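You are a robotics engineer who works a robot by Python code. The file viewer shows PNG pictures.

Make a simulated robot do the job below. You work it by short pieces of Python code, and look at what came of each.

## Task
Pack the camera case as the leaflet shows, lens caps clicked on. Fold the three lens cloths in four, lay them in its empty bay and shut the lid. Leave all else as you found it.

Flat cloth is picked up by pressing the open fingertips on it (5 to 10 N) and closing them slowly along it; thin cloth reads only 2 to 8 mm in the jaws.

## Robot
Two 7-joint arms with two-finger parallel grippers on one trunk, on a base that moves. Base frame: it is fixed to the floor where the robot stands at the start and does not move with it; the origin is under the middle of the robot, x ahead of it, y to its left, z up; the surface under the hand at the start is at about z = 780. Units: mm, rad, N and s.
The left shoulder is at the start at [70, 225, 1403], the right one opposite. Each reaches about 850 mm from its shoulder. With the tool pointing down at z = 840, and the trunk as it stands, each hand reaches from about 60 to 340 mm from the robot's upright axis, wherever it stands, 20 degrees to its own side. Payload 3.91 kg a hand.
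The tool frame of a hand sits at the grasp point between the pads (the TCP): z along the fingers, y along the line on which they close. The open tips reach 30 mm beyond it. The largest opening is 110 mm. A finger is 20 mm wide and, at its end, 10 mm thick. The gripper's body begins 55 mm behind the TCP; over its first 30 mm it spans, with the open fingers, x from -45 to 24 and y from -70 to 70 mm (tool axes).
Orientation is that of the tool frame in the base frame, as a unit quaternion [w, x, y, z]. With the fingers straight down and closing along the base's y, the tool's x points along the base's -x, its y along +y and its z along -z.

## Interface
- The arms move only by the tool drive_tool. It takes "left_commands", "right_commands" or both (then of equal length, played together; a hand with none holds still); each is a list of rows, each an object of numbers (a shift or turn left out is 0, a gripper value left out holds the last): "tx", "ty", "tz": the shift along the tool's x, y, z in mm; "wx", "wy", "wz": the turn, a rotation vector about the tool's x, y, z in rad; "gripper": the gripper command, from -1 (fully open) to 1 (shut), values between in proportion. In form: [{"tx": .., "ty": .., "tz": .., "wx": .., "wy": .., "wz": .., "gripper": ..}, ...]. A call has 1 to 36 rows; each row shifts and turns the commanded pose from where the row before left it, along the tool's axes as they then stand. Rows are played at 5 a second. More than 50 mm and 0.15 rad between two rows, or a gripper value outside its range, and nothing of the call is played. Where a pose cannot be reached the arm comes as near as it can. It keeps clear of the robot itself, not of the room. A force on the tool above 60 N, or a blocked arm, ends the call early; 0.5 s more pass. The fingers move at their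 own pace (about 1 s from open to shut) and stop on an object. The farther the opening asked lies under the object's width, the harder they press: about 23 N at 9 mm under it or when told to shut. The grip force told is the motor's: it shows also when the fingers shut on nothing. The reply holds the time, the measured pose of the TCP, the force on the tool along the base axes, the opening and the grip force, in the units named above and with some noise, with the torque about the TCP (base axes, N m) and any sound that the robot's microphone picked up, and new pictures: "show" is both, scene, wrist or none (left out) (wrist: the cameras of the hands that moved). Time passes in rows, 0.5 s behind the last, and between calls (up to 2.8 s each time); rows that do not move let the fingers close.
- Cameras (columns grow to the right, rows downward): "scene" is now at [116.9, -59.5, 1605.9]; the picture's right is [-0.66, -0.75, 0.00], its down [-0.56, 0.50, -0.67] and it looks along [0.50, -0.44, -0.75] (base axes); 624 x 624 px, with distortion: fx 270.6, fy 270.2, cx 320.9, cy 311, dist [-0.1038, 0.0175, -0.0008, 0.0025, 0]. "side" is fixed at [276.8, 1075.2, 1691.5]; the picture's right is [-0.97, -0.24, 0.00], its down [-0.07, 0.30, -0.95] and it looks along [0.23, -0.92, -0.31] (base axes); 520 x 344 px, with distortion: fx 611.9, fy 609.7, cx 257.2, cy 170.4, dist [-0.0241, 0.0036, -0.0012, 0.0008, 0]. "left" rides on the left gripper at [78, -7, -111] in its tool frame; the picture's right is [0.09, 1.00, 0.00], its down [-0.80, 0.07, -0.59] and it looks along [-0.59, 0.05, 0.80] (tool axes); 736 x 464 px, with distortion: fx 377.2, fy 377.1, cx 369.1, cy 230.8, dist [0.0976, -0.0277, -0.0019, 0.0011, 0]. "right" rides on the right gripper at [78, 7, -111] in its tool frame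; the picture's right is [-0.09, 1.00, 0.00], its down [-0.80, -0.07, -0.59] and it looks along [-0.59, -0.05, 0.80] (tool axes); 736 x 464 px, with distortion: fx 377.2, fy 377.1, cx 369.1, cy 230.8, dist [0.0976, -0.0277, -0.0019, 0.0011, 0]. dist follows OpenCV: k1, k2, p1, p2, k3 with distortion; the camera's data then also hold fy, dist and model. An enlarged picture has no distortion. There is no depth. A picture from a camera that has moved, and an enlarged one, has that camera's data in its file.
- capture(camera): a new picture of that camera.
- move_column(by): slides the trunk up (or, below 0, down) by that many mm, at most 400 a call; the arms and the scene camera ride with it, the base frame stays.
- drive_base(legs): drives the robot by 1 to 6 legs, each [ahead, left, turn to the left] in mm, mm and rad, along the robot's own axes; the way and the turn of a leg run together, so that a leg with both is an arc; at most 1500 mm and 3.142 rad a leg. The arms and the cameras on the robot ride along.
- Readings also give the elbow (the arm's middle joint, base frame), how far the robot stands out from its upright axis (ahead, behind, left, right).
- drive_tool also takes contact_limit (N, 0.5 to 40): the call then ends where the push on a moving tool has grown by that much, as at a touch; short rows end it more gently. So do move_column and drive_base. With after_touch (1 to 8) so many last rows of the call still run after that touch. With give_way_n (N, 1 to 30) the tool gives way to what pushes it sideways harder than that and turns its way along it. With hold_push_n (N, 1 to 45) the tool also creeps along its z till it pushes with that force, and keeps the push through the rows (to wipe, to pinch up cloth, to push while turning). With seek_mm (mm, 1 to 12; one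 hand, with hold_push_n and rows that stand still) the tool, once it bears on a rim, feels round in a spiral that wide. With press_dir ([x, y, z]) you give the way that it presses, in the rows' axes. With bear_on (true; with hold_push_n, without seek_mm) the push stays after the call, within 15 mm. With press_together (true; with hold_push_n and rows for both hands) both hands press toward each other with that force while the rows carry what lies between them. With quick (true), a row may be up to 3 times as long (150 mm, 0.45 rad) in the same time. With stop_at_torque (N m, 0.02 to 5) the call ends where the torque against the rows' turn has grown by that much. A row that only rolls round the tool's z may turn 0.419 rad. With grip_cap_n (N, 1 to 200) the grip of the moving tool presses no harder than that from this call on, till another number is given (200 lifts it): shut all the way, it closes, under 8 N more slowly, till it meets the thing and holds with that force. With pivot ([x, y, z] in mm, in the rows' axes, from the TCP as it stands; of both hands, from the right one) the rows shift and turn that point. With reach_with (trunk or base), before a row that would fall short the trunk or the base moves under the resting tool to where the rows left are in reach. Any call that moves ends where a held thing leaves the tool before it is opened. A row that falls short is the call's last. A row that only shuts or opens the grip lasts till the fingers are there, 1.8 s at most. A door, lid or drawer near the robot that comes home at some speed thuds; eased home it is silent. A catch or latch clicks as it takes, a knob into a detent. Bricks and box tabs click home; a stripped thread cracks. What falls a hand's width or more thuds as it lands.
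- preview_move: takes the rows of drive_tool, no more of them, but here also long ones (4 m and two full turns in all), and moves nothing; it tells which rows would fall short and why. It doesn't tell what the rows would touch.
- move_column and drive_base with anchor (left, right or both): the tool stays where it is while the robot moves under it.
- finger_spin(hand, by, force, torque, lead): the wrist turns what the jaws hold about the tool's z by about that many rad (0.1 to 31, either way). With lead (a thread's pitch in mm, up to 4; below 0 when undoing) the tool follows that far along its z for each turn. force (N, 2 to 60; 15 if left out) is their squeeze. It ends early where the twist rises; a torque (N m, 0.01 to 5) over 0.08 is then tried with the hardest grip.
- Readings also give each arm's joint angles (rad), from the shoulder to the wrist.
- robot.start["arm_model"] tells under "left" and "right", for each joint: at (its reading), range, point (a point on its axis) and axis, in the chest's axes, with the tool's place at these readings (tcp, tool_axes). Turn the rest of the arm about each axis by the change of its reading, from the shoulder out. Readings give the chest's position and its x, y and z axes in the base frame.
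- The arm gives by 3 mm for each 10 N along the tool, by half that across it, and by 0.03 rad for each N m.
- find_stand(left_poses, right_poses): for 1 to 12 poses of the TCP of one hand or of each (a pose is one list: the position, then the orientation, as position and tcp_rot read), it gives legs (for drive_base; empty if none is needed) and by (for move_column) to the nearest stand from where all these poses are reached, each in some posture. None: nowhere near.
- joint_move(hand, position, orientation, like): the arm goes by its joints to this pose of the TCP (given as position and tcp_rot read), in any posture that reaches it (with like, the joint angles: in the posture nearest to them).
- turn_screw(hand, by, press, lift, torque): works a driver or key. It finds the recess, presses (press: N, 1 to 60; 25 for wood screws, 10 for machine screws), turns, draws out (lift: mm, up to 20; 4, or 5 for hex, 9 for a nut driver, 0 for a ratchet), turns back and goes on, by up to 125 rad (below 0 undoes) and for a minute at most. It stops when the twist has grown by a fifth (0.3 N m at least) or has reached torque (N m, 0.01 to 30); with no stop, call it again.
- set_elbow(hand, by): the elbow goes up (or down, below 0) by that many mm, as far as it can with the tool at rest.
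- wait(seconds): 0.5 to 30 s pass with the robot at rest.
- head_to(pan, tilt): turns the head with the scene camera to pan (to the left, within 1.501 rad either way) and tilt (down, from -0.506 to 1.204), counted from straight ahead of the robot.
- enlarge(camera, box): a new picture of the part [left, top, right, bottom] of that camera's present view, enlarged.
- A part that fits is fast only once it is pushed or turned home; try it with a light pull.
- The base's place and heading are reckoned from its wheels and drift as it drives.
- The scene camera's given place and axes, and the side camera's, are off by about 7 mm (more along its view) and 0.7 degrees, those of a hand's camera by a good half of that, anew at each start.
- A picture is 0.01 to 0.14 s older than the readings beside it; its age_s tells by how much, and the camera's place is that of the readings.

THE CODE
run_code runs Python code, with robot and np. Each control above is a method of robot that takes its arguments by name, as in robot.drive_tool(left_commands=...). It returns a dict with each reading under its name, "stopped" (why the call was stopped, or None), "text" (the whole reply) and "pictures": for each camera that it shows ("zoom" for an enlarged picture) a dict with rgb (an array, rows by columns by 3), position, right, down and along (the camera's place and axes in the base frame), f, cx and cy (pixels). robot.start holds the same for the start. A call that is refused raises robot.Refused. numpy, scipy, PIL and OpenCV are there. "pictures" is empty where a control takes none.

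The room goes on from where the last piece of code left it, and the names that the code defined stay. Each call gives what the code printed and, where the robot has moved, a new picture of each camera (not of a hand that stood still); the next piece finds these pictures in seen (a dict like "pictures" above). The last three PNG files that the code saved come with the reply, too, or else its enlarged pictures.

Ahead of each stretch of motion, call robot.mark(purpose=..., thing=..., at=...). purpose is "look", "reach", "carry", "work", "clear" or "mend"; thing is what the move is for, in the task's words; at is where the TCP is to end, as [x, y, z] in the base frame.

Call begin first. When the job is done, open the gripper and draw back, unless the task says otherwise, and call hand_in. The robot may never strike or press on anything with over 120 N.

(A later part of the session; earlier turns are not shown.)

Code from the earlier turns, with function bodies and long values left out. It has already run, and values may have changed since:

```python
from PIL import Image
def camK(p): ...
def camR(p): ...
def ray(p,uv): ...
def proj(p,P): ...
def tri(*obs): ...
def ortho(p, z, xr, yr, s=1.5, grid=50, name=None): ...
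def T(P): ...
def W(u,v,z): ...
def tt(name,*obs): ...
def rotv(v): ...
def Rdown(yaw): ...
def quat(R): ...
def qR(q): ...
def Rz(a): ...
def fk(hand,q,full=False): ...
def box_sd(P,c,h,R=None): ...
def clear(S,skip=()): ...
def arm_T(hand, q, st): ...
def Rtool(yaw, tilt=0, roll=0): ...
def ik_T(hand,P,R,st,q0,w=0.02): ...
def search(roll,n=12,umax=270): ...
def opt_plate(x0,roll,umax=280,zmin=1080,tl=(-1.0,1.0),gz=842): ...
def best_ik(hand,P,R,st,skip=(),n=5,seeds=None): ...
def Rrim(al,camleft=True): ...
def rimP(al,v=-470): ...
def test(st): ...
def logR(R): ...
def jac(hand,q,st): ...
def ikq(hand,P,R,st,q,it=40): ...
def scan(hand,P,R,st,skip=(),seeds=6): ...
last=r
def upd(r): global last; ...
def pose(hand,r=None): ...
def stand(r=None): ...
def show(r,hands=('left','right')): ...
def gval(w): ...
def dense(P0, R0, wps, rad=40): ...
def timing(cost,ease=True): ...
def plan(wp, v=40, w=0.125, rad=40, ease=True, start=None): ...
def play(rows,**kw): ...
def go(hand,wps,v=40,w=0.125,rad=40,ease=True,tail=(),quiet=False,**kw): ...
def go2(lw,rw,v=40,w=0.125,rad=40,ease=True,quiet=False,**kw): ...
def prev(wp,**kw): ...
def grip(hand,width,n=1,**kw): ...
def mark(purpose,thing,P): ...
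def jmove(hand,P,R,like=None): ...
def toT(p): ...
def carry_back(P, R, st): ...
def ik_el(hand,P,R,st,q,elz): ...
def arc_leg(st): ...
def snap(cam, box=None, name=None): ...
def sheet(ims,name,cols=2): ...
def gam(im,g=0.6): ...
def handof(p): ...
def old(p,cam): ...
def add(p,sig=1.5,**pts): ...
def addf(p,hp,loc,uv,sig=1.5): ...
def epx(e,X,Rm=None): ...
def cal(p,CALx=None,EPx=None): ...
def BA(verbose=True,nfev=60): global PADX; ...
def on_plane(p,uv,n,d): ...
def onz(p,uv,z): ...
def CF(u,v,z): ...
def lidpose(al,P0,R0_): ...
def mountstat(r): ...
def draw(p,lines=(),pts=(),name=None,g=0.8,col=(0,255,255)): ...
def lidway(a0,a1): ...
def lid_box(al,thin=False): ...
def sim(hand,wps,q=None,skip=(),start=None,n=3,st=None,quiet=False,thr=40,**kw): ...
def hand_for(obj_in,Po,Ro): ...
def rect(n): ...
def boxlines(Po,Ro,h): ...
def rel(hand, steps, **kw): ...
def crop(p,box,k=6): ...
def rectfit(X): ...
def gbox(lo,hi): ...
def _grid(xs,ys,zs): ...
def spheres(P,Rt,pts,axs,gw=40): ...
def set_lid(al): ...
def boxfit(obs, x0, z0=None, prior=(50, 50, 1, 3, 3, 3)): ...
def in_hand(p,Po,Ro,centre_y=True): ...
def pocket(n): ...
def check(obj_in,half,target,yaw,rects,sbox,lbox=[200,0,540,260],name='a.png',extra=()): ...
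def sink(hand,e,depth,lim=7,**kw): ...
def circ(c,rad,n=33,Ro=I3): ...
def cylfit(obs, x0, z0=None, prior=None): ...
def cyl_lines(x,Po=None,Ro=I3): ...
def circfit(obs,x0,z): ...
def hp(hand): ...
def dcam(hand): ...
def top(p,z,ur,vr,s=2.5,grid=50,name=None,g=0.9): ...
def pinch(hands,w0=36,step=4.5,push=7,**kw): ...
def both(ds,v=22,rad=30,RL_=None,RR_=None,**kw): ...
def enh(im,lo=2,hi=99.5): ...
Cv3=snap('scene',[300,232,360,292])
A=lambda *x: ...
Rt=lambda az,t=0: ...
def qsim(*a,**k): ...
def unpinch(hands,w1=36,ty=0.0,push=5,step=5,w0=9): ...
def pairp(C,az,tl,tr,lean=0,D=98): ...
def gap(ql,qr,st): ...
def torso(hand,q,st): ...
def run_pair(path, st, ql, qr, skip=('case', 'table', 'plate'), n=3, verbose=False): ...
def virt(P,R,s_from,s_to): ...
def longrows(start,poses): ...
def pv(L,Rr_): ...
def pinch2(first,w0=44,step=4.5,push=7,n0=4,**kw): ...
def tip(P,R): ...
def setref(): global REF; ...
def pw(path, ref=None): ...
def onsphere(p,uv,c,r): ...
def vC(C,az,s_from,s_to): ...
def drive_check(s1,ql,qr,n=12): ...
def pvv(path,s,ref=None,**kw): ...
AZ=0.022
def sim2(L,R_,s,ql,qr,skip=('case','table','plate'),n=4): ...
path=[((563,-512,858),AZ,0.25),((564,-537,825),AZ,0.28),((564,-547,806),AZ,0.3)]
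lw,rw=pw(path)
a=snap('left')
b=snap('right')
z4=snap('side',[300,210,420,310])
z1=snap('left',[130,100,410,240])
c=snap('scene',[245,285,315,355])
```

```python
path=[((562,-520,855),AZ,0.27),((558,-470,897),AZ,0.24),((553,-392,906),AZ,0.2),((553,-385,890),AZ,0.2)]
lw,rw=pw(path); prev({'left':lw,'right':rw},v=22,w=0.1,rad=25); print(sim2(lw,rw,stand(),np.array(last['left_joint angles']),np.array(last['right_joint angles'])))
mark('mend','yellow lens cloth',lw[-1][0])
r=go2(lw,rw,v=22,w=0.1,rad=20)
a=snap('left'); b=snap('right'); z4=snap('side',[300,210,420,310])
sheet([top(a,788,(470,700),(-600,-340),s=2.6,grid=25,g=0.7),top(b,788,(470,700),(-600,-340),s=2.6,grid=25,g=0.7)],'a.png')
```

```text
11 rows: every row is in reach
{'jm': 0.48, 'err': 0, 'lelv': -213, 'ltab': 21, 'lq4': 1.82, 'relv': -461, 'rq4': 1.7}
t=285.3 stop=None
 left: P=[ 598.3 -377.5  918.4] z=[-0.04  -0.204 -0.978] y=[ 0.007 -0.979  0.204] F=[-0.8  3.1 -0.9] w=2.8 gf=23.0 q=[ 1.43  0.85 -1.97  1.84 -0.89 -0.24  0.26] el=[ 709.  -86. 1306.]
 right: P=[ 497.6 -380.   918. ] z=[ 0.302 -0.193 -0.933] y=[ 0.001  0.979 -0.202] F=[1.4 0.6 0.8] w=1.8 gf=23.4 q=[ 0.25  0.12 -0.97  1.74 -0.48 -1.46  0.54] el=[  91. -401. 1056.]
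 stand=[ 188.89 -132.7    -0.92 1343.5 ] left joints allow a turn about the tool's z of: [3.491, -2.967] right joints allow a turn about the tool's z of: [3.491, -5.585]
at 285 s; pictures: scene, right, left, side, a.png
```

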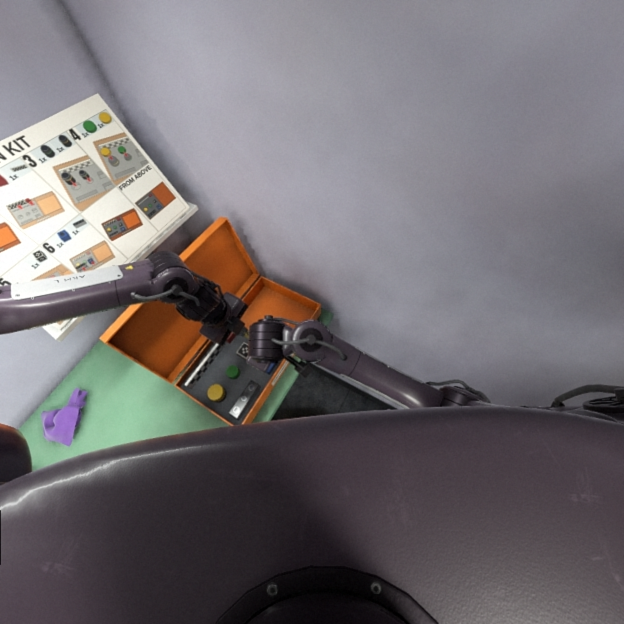

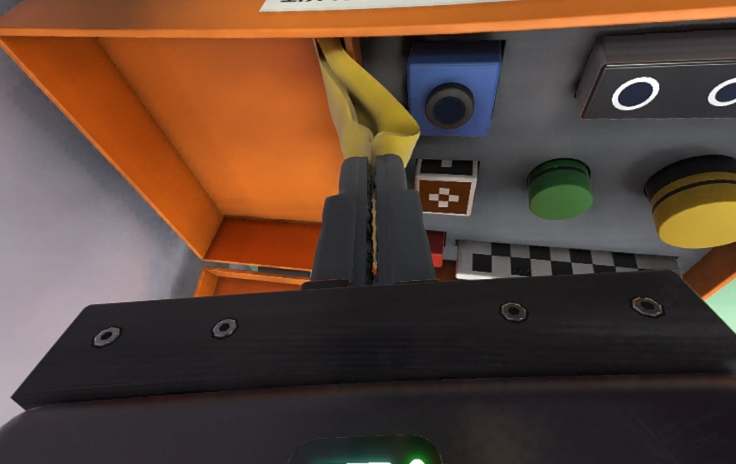

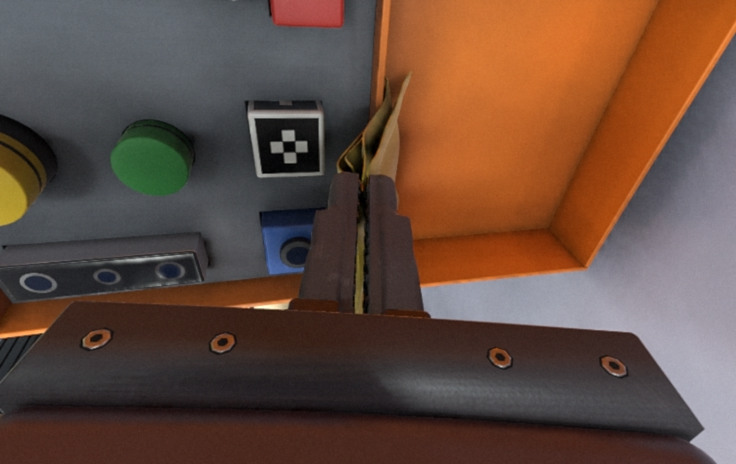

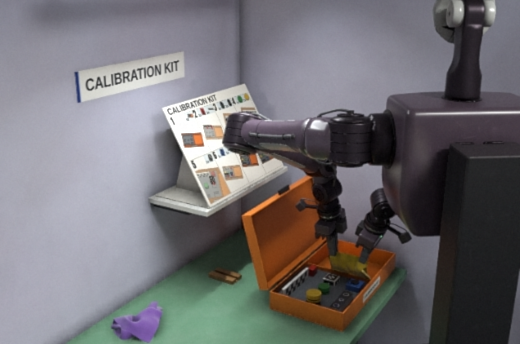

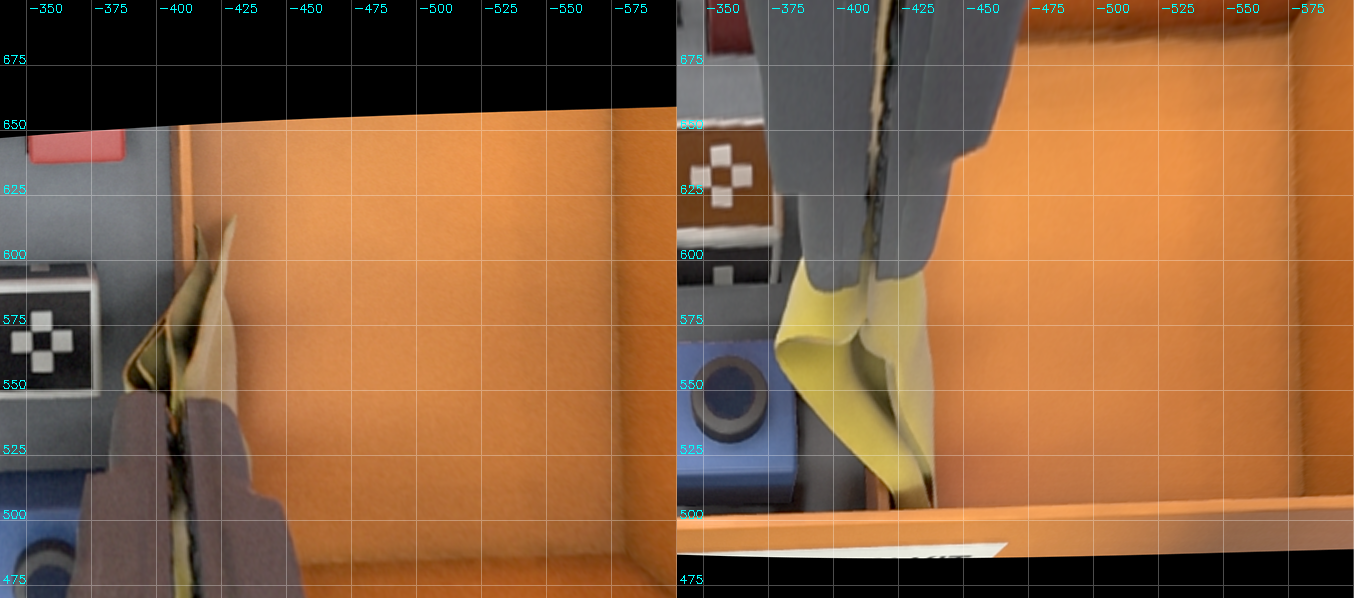

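```python
path=[((555,-440,889),AZ,0.22),((559,-500,866),AZ,0.25),((562,-537,826),AZ,0.28),((563,-548,802),AZ,0.3)]
lw,rw=pw(path)
mark('carry','yellow lens cloth',lw[-1][0])
r=go2(lw,rw,v=18,w=0.1,rad=25)
a=snap('left'); b=snap('right'); z1=snap('left',[30,90,410,260]); c=snap('scene',[245,285,315,355])
sheet([gam(z1['rgb'],0.7),gam(c['rgb'],0.7),top(a,788,(470,700),(-600,-400),s=2.6,grid=25,g=0.7),top(c,788,(470,700),(-600,-400),s=2.6,grid=25,g=0.7)],'a.png')
```

```text
t=288.4 stop=None
 left: P=[ 609.7 -538.6  829.1] z=[-0.045 -0.291 -0.956] y=[ 0.004 -0.957  0.291] F=[-1.1  2.1  1.4] w=2.8 gf=22.5 q=[ 1.23  0.31 -1.95  1.04 -0.7  -0.04  0.1 ] el=[ 638. -220. 1241.]
 right: P=[ 509.1 -540.4  830.4] z=[ 0.302 -0.282 -0.911] y=[ 0.008  0.956 -0.294] F=[ 1.  -1.2  0.5] w=1.8 gf=23.2 q=[ 0.45  0.22 -0.96  1.32 -0.39 -1.06  0.39] el=[ 102. -464. 1083.]
 stand=[ 188.86 -132.61   -0.92 1344.7 ] left joints allow a turn about the tool's z of: [3.491, -4.887] right joints allow a turn about the tool's z of: [2.094, -5.061]
at 288 s; pictures: scene, right, left, side, a.png
```

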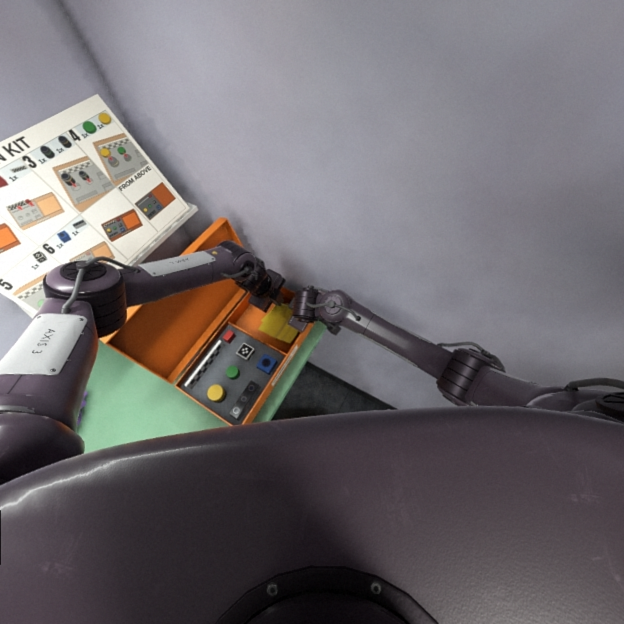

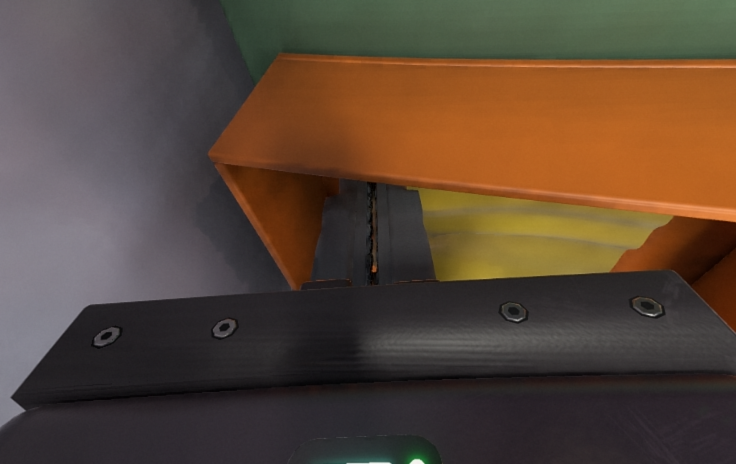

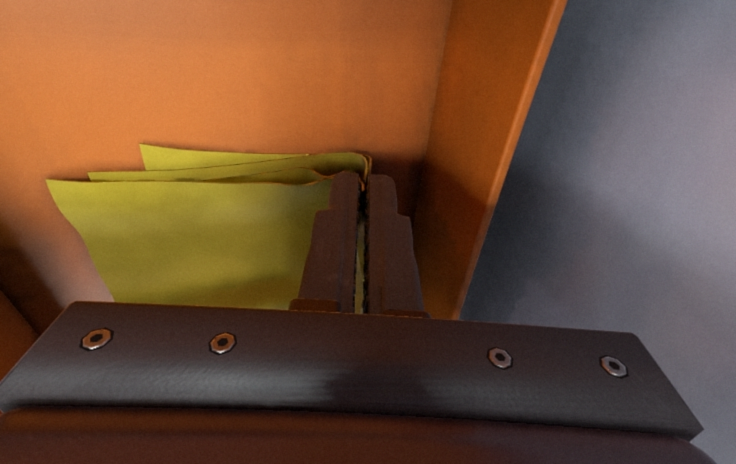

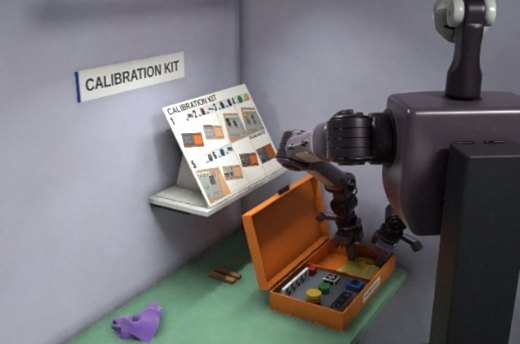

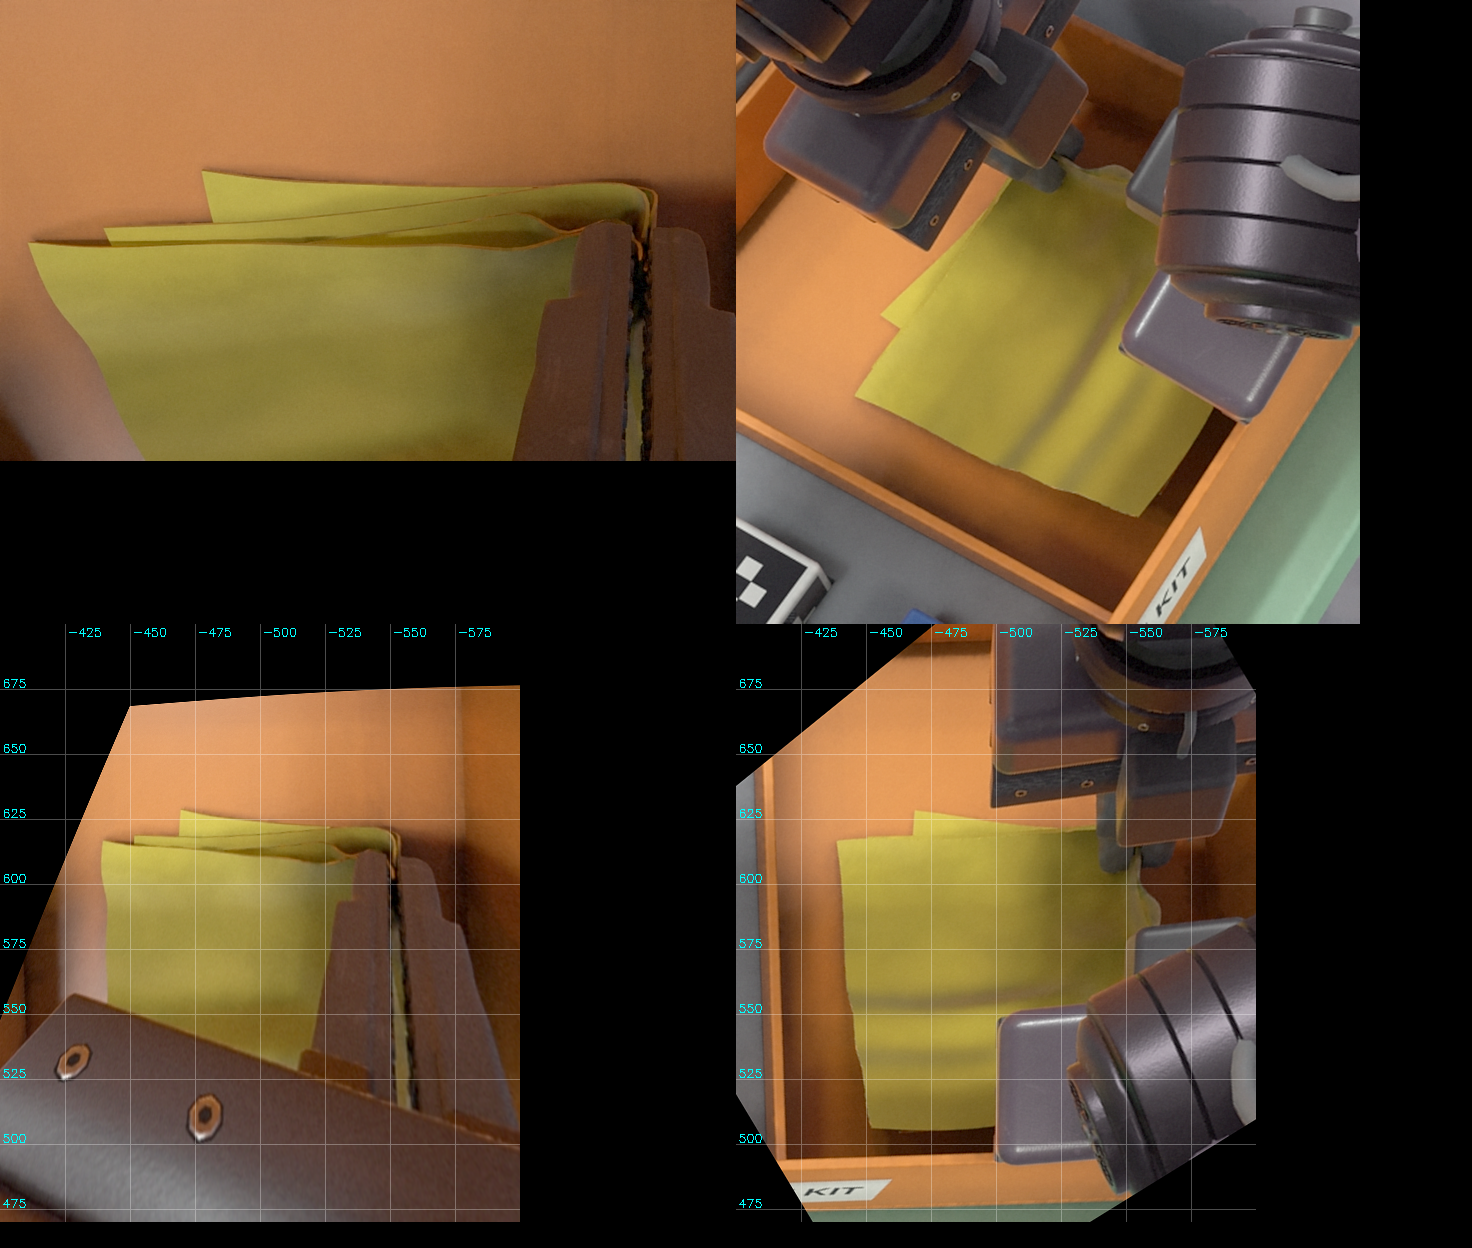

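```python
mark('carry','yellow lens cloth',pw([((563,-553,794),AZ,0.26)])[0][0][0])
lw,rw=pw([((563,-553,794),AZ,0.26)]); r=go2(lw,rw,v=8,quiet=True)
mark('clear','yellow lens cloth',lw[0][0]+A(0,-10,30))
rows=[dict(gripper=gval(10)),{},{}]
r=upd(robot.drive_tool(left_commands=rows,right_commands=rows)); show(r)
a=snap('left'); z1=snap('left',[250,110,450,240]); c=snap('scene',[245,285,315,355])
sheet([gam(z1['rgb'],0.6),gam(c['rgb'],0.7)],'a.png')
```

```text
t=291.4 stop=None
 left: P=[ 610.  -544.4  821.9] z=[-0.036 -0.255 -0.966] y=[ 0.009 -0.967  0.255] F=[-2.1  1.9  1.7] w=9.4 gf=0.1 q=[ 1.22  0.25 -1.96  0.94 -0.73 -0.01  0.1 ] el=[ 624. -234. 1236.]
 right: P=[ 507.9 -546.   822.4] z=[ 0.306 -0.245 -0.92 ] y=[ 0.003  0.967 -0.256] F=[ 1.2 -0.2  0.4] w=9.8 gf=0.2 q=[ 0.44  0.21 -0.92  1.28 -0.43 -1.02  0.38] el=[ 104. -461. 1082.]
 stand=[ 188.86 -132.61   -0.92 1344.7 ] left joints allow a turn about the tool's z of: [3.491, -4.887] right joints allow a turn about the tool's z of: [1.92, -5.061]
at 291 s; pictures: scene, right, left, side, a.png
```

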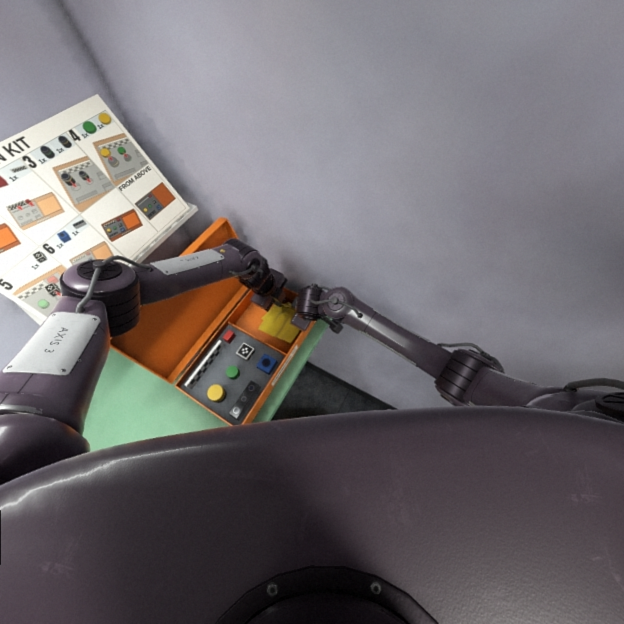

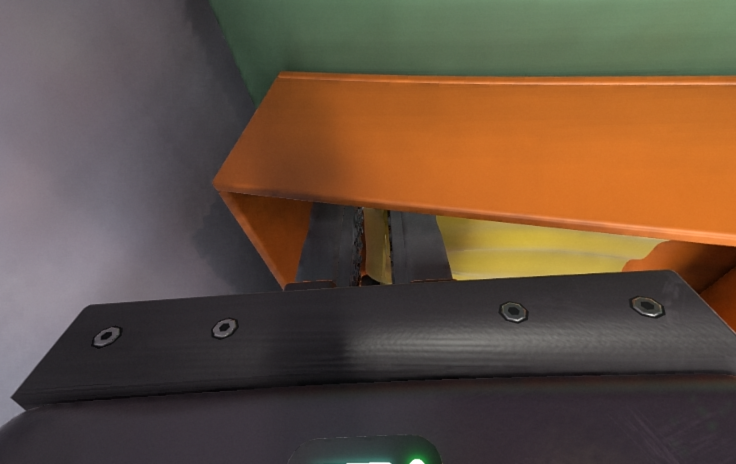

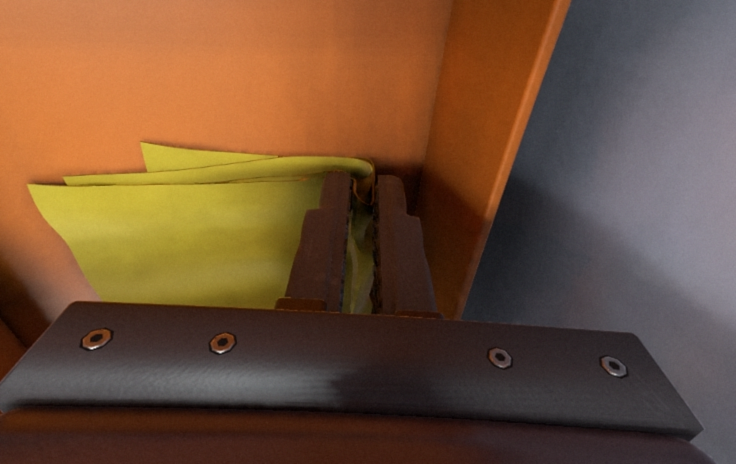

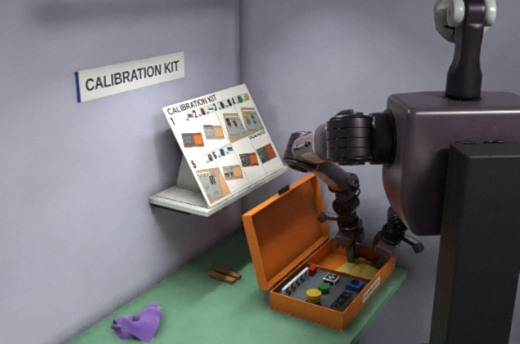

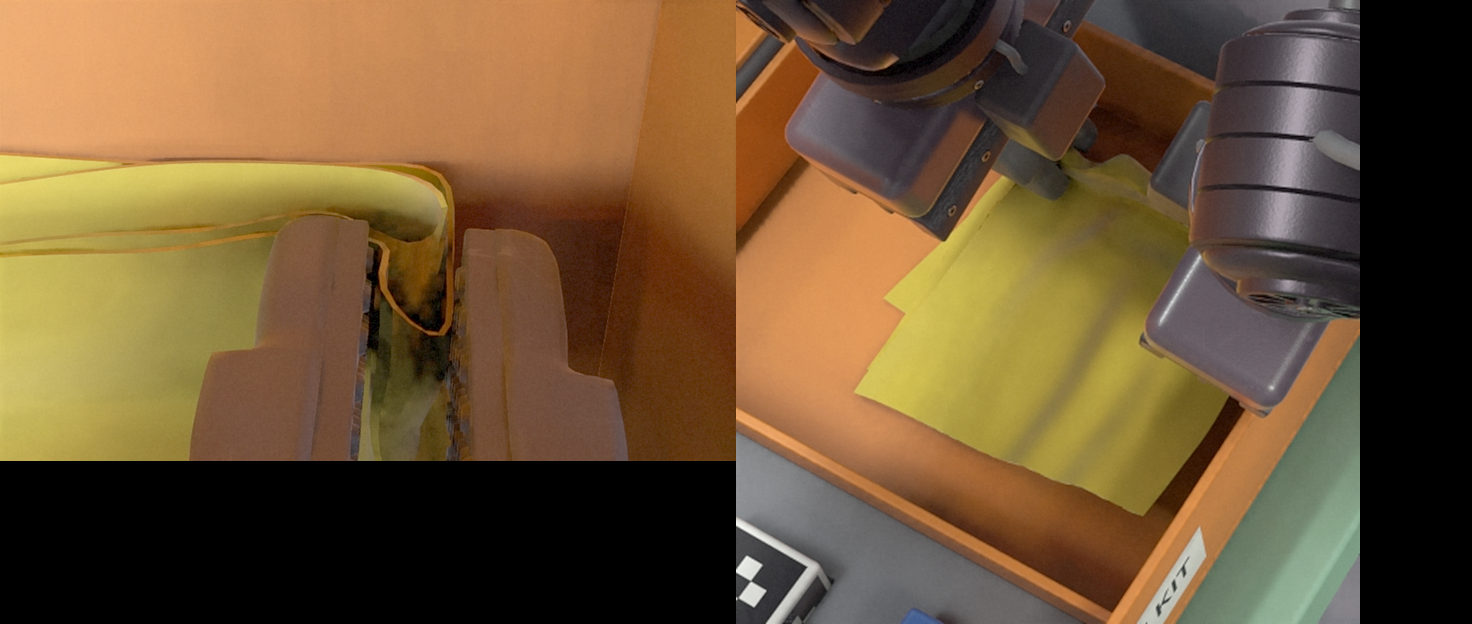

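```python
path=[((563,-561,795),AZ,0.28),((563,-561,825),AZ,0.28),((556,-530,880),AZ,0.28),((535,-440,930),AZ-0.1,0.2)]
lw,rw=pw(path); print(sim2(lw,rw,stand(),np.array(last['left_joint angles']),np.array(last['right_joint angles'])))
mark('clear','yellow lens cloth',lw[-1][0])
r=go2(lw,rw,v=[6,15,30,35],w=0.1,rad=8)
a=snap('left'); z1=snap('left',[400,20,700,260]); c=snap('scene',[245,275,325,355]); z4=snap('side',[310,230,410,300])
sheet([gam(z1['rgb'],0.7),gam(z4['rgb'],0.7),top(a,788,(470,700),(-600,-400),s=2.6,grid=25,g=0.7),gam(c['rgb'],0.7)],'a.png')
```

```text
{'jm': 0.43, 'err': 0, 'lelv': -239, 'llid': 22, 'lrwall': 19, 'lq4': 1.72, 'relv': -466, 'rrwall': 15, 'rq4': 1.81}
t=294.6 stop=None
 left: P=[ 581.3 -437.1  958. ] z=[-0.06  -0.192 -0.98 ] y=[-0.097 -0.976  0.197] F=[-1.4  3.4  0.5] w=9.4 gf=0.0 q=[ 1.5   0.68 -1.9   1.74 -1.01 -0.14  0.27] el=[ 700. -138. 1320.]
 right: P=[ 482.6 -429.1  960.1] z=[ 0.277 -0.219 -0.936] y=[ 0.103  0.975 -0.197] F=[-0.7  1.2 -0.5] w=9.8 gf=0.1 q=[ 0.16  0.07 -0.73  1.83 -0.62 -1.59  0.52] el=[  89. -377. 1051.]
 stand=[ 188.86 -132.61   -0.92 1344.2 ] left joints allow a turn about the tool's z of: [3.491, -2.967] right joints allow a turn about the tool's z of: [4.014, -4.189]
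at 295 s; pictures: scene, right, left, side, a.png
```

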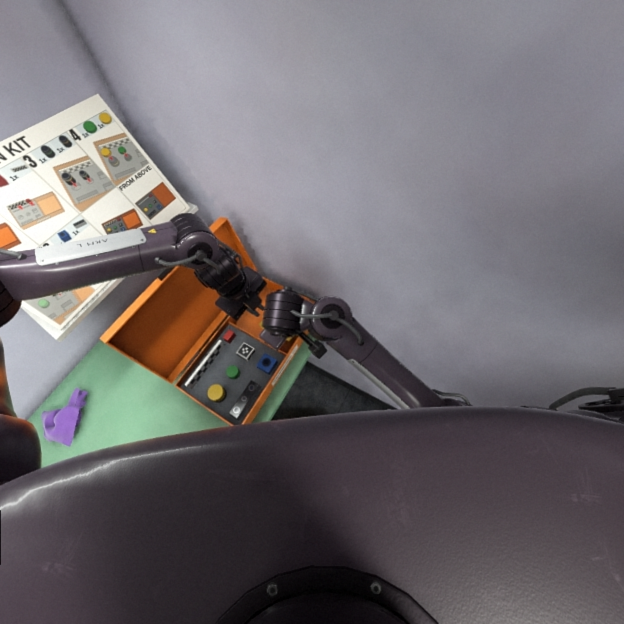

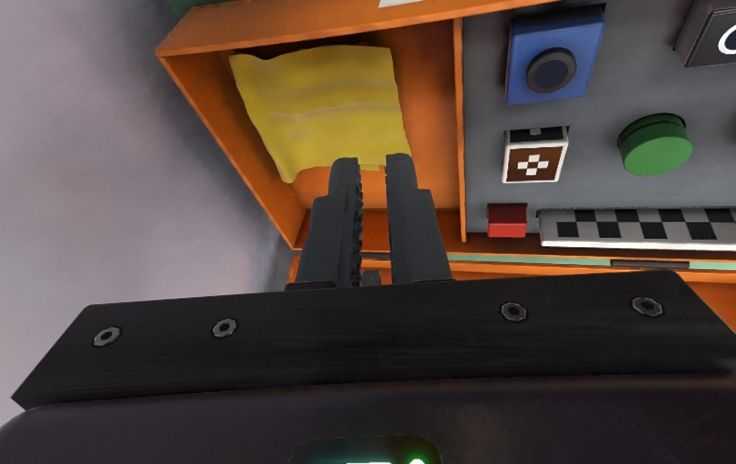

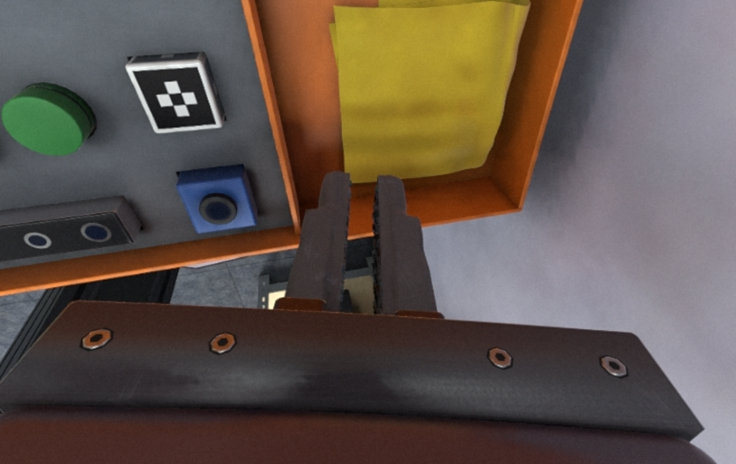

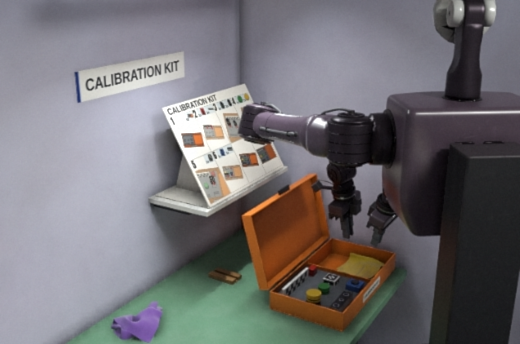

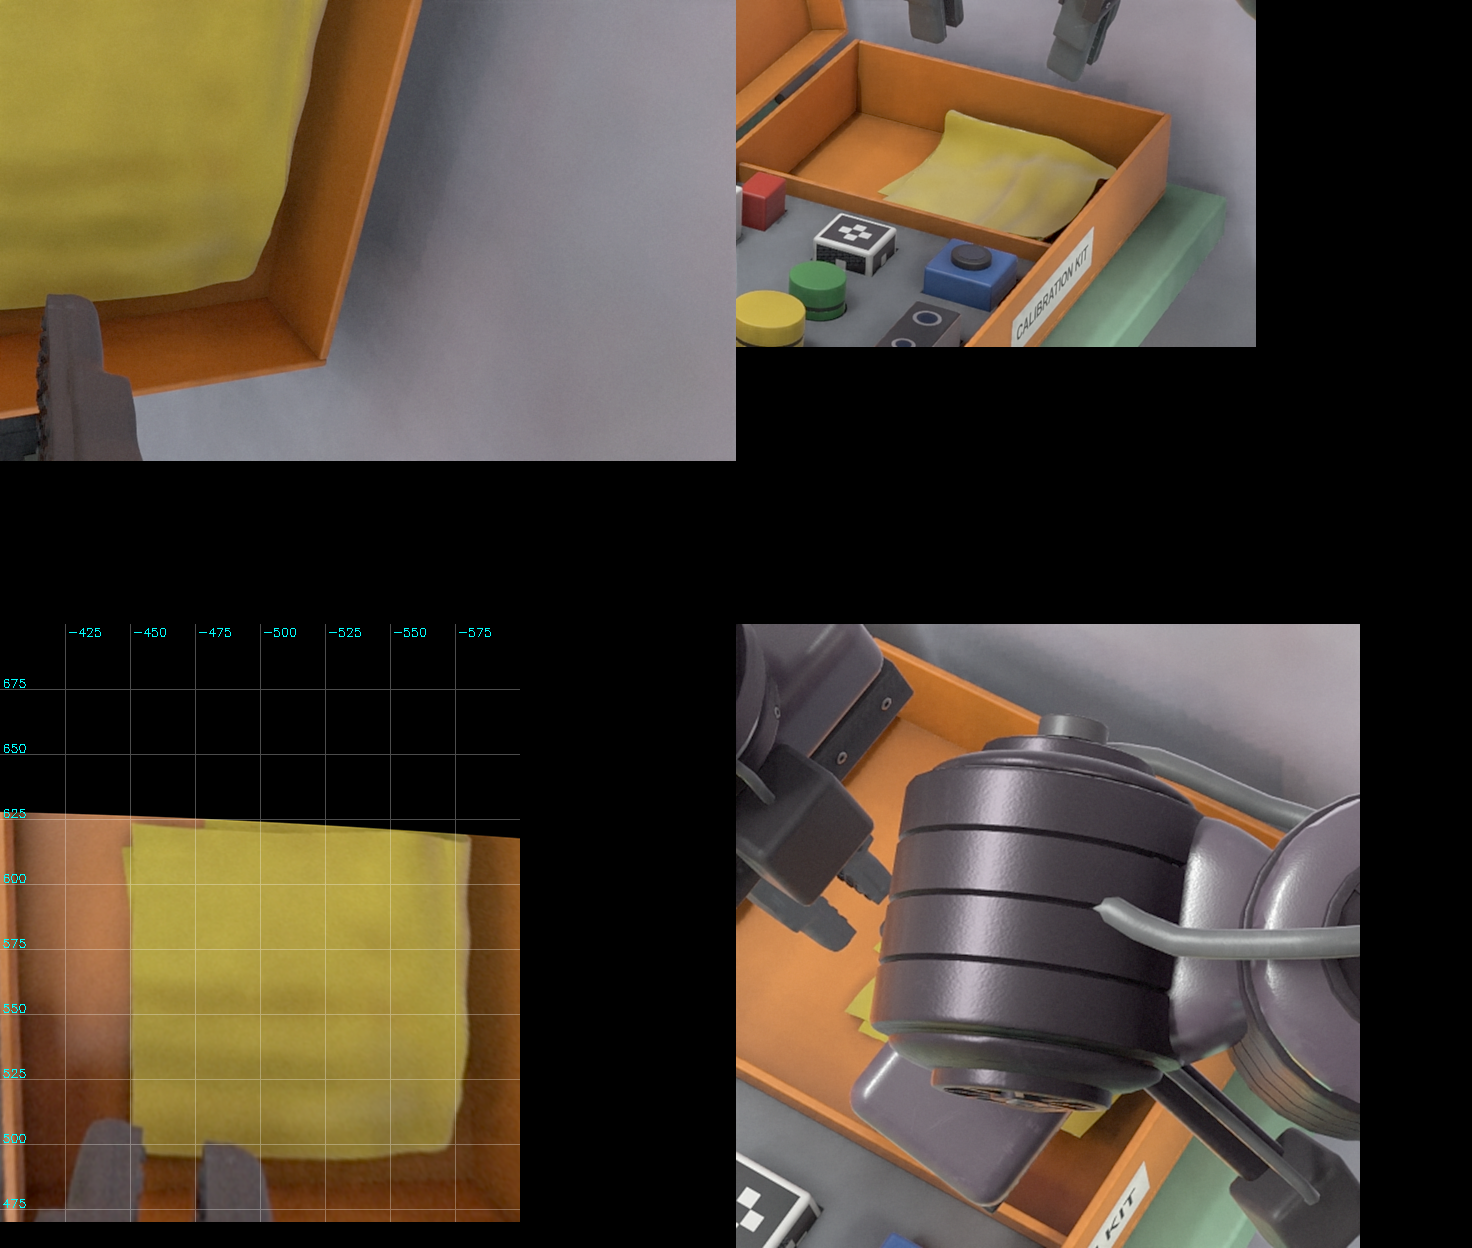

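```python
SW=(240,50,0,1345)
ql=np.array(last['left_joint angles']); qr=np.array(last['right_joint angles'])
print(drive_check(SW,ql,qr), arc_leg(SW))
s1=snap('side',[100,290,175,344]); c=snap('scene',[25,380,100,455])
sheet([top(Cv3,783,(850,1030),(-50,170),s=3,grid=25,g=0.7),top(c,783,(850,1030),(-50,170),s=3,grid=25,g=0.7),gam(s1['rgb'],0.7),gam(c['rgb'],0.7)],'a.png')
```

```text
{'llidT': (0, np.float64(0.25)), 'ltab': (12, np.float64(0.17)), 'llid': (7, np.float64(0.33)), 'llidL': (2, np.float64(0.5)), 'lshelf': (39, np.float64(0.5)), 'lleaflet': (71, np.float64(0.5)), 'rlidL': (77, np.float64(0.58))} [-36.31630003622916, 193.07636573049174, 0.9179999999999999]
at 295 s; pictures: a.png
```

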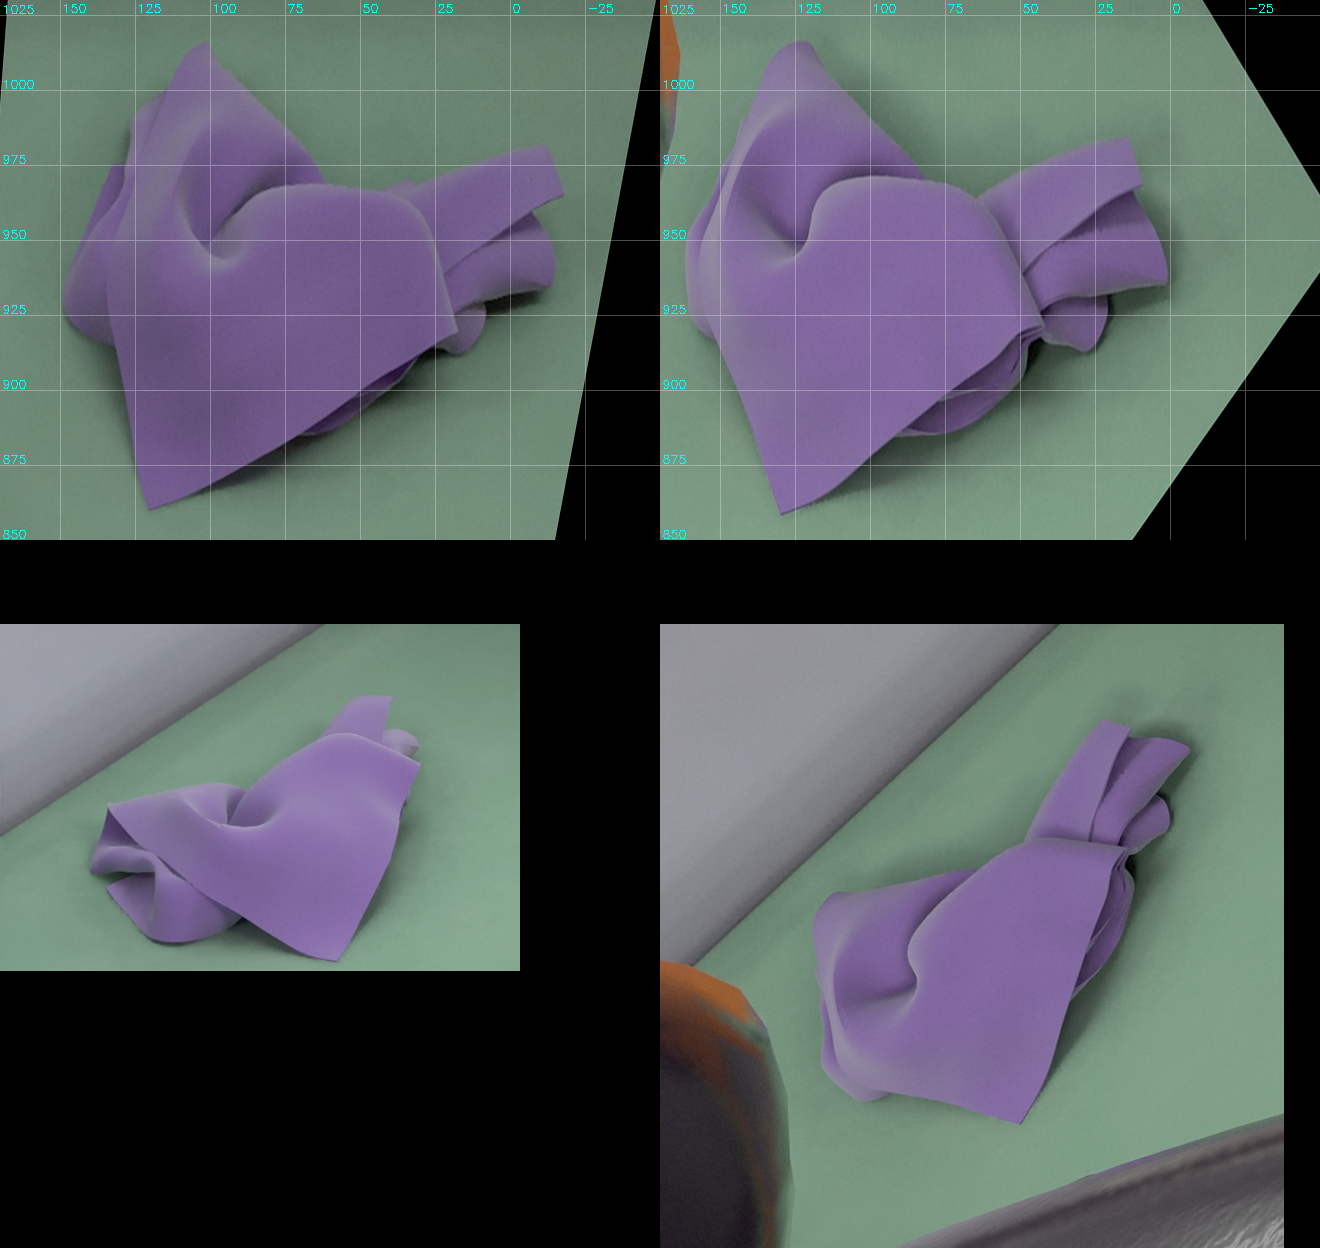

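```python
def legs_to(stands):
    c=stand(); L=[]
    for s in stands:
        d=Rz(-c[2])@A(s[0]-c[0],s[1]-c[1],0); th=s[2]-c[2]; k=1 if abs(th)<1e-4 else (th/2)/np.sin(th/2); e=Rz(-th/2)@d*k
        L.append([float(e[0]),float(e[1]),float(th)]); c=s
    return L
def drive_check2(stands,ql,qr,n=10,dz=0,s0=None):
    s0=s0 or stand(); w={}; cz=s0[3]+dz
    for i,s1 in enumerate(stands):
        d=Rz(-s0[2])@A(s1[0]-s0[0],s1[1]-s0[1],0); T_=s1[2]-s0[2]; k=1 if abs(T_)<1e-4 else (T_/2)/np.sin(T_/2); leg=Rz(-T_/2)@d*k
        for f in np.linspace(0,1,n+1):
            th=T_*f; k=1 if abs(th)<1e-4 else np.sin(th/2)/(th/2)
            d=Rz(s0[2]+th/2)@(leg*f*k); s=(s0[0]+d[0],s0[1]+d[1],s0[2]+th,cz)
            for h,q in (('left',ql),('right',qr)):
                for kk,v in clear(spheres(*arm_T(h,q,s))).items():
                    if v<w.get(h[0]+kk,(70,))[0]: w[h[0]+kk]=(round(v),float(round(i+f,1)))
        s0=s1
    return w
SW=(265,50,0,1345)
for via in [(150,-20,-0.45),(160,10,-0.5),(170,30,-0.55),(150,0,-0.35)]: print(via,drive_check2([via,SW],ql,qr))
print('M',tri((cal(Cv3),(1192-624,220)),(cal(s1),(392,697-624))), tri((cal(c),(1131-660,730-624)),(cal(s1),(392,697-624))))
print('K',tri((cal(Cv3),(815-624,513)),(cal(s1),(338,961-624))), tri((cal(c),(1021-660,1123-624)),(cal(s1),(338,961-624))))
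```

```text
(150, -20, -0.45) {'llidT': (19, 0.7), 'ltab': (29, 0.2), 'llid': (42, 0.7), 'llidL': (19, 0.7)}
(160, 10, -0.5) {'llidT': (17, 0.7), 'ltab': (29, 0.2), 'llid': (40, 0.7), 'llidL': (17, 0.7)}
(170, 30, -0.55) {'llidT': (15, 0.7), 'ltab': (29, 0.2), 'llid': (38, 0.7), 'llidL': (15, 0.7)}
(150, 0, -0.35) {'llidT': (14, 0.6), 'ltab': (24, 0.2), 'llid': (36, 0.6), 'llidL': (14, 0.6)}
M (array([936.9,  -9.3, 815. ]), [0.1, 0.1]) (array([931.3,  -2.6, 820.7]), [0.8, 0.8])
K (array([857.2, 120.3, 786.6]), [0.5, 0.5]) (array([851.9, 125.5, 791.2]), [0.0, 0.0])
at 295 s; pictures: none, as the robot has not moved
```

```python
best=None
for via in [(110,-50,-0.55),(100,-20,-0.5),(120,0,-0.45),(100,0,-0.35),(110,20,-0.4)]:
    w=drive_check2([via,SW],ql,qr); m=min(v[0] for v in w.values()); print(via,w)
    if best is None or m>best[0]: best=(m,via)
assert best[0]>=28
mark('reach','purple lens cloth',(740,170,958))
r=upd(robot.drive_base(legs=legs_to([best[1],SW]))); show(r)
```

```text
(110, -50, -0.55) {'llidT': (54, 0.5), 'ltab': (42, 0.3), 'llidL': (61, 0.8)}
(100, -20, -0.5) {'llidT': (52, 0.5), 'ltab': (41, 0.2), 'llidL': (56, 0.7)}
(120, 0, -0.45) {'llidT': (35, 0.6), 'ltab': (34, 0.2), 'llid': (59, 0.6), 'llidL': (37, 0.6)}
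(100, 0, -0.35) {'llidT': (36, 0.5), 'ltab': (34, 0.2), 'llid': (60, 0.5), 'llidL': (40, 0.6)}
(110, 20, -0.4) {'llidT': (35, 0.5), 'ltab': (33, 0.2), 'llid': (58, 0.5), 'llidL': (36, 0.6)}
t=297.5 stop=None
 left: P=[750.9 180.  957.8] z=[ 0.115 -0.168 -0.979] y=[ 0.714 -0.671  0.198] F=[-2.6  0.7 -1.3] w=9.4 gf=0.1 q=[ 1.5   0.68 -1.9   1.74 -1.01 -0.14  0.28] el=[ 585.  454. 1321.]
 right: P=[684.1 106.2 959.8] z=[ 0.341  0.085 -0.936] y=[-0.71   0.675 -0.197] F=[-1.3  0.1 -0.7] w=9.8 gf=0.1 q=[ 0.15  0.07 -0.73  1.84 -0.62 -1.59  0.52] el=[ 401. -176. 1050.]
 stand=[ 266.54   56.61   -0.   1344.2 ]
at 297 s; pictures: scene, right, left, side
```

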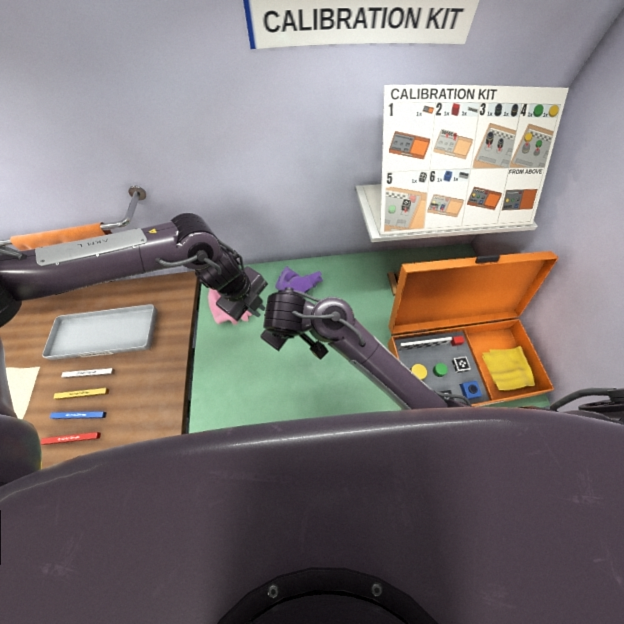

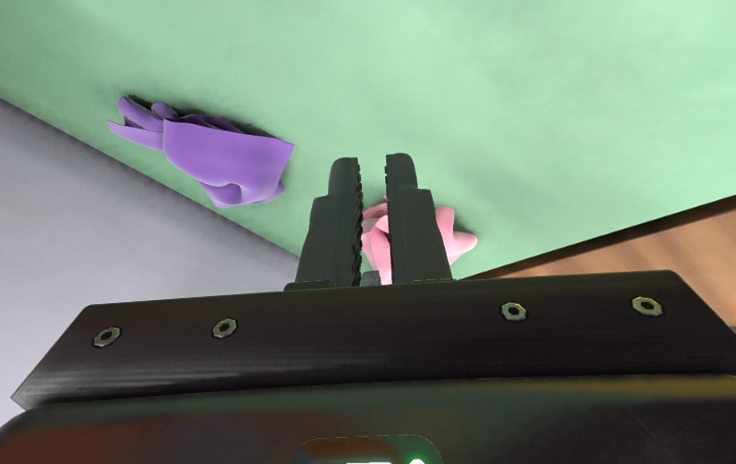

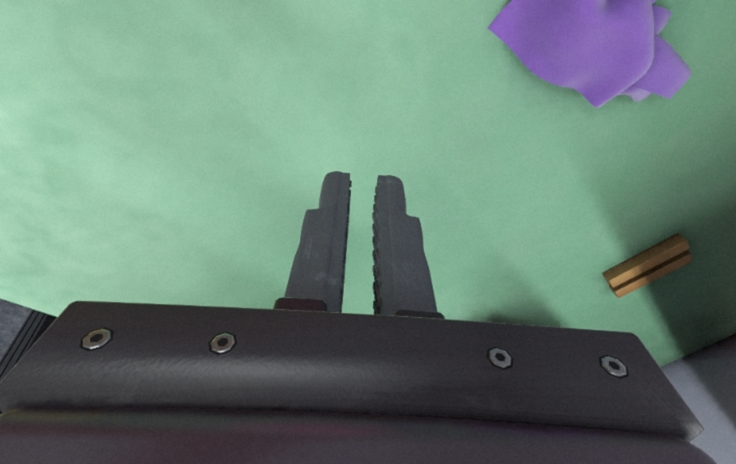

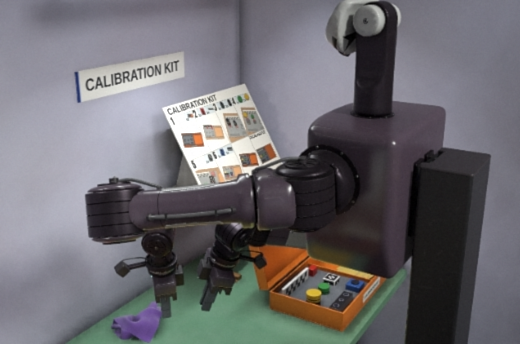

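```python
zr=snap('right',[95,75,305,215]); zl=snap('left',[480,0,700,130]); zs=snap('scene',[270,255,330,305]); zy=snap('scene',[475,335,545,400]); zm=snap('right',[95,80,195,160])
sheet([gam(zr['rgb'],0.8),gam(zl['rgb'],0.8),gam(zs['rgb'],0.8),gam(zm['rgb'],0.8)],'a.png')
Image.fromarray(zy['rgb']).save('b.png')
```

```text
at 297 s; pictures: a.png, b.png
```

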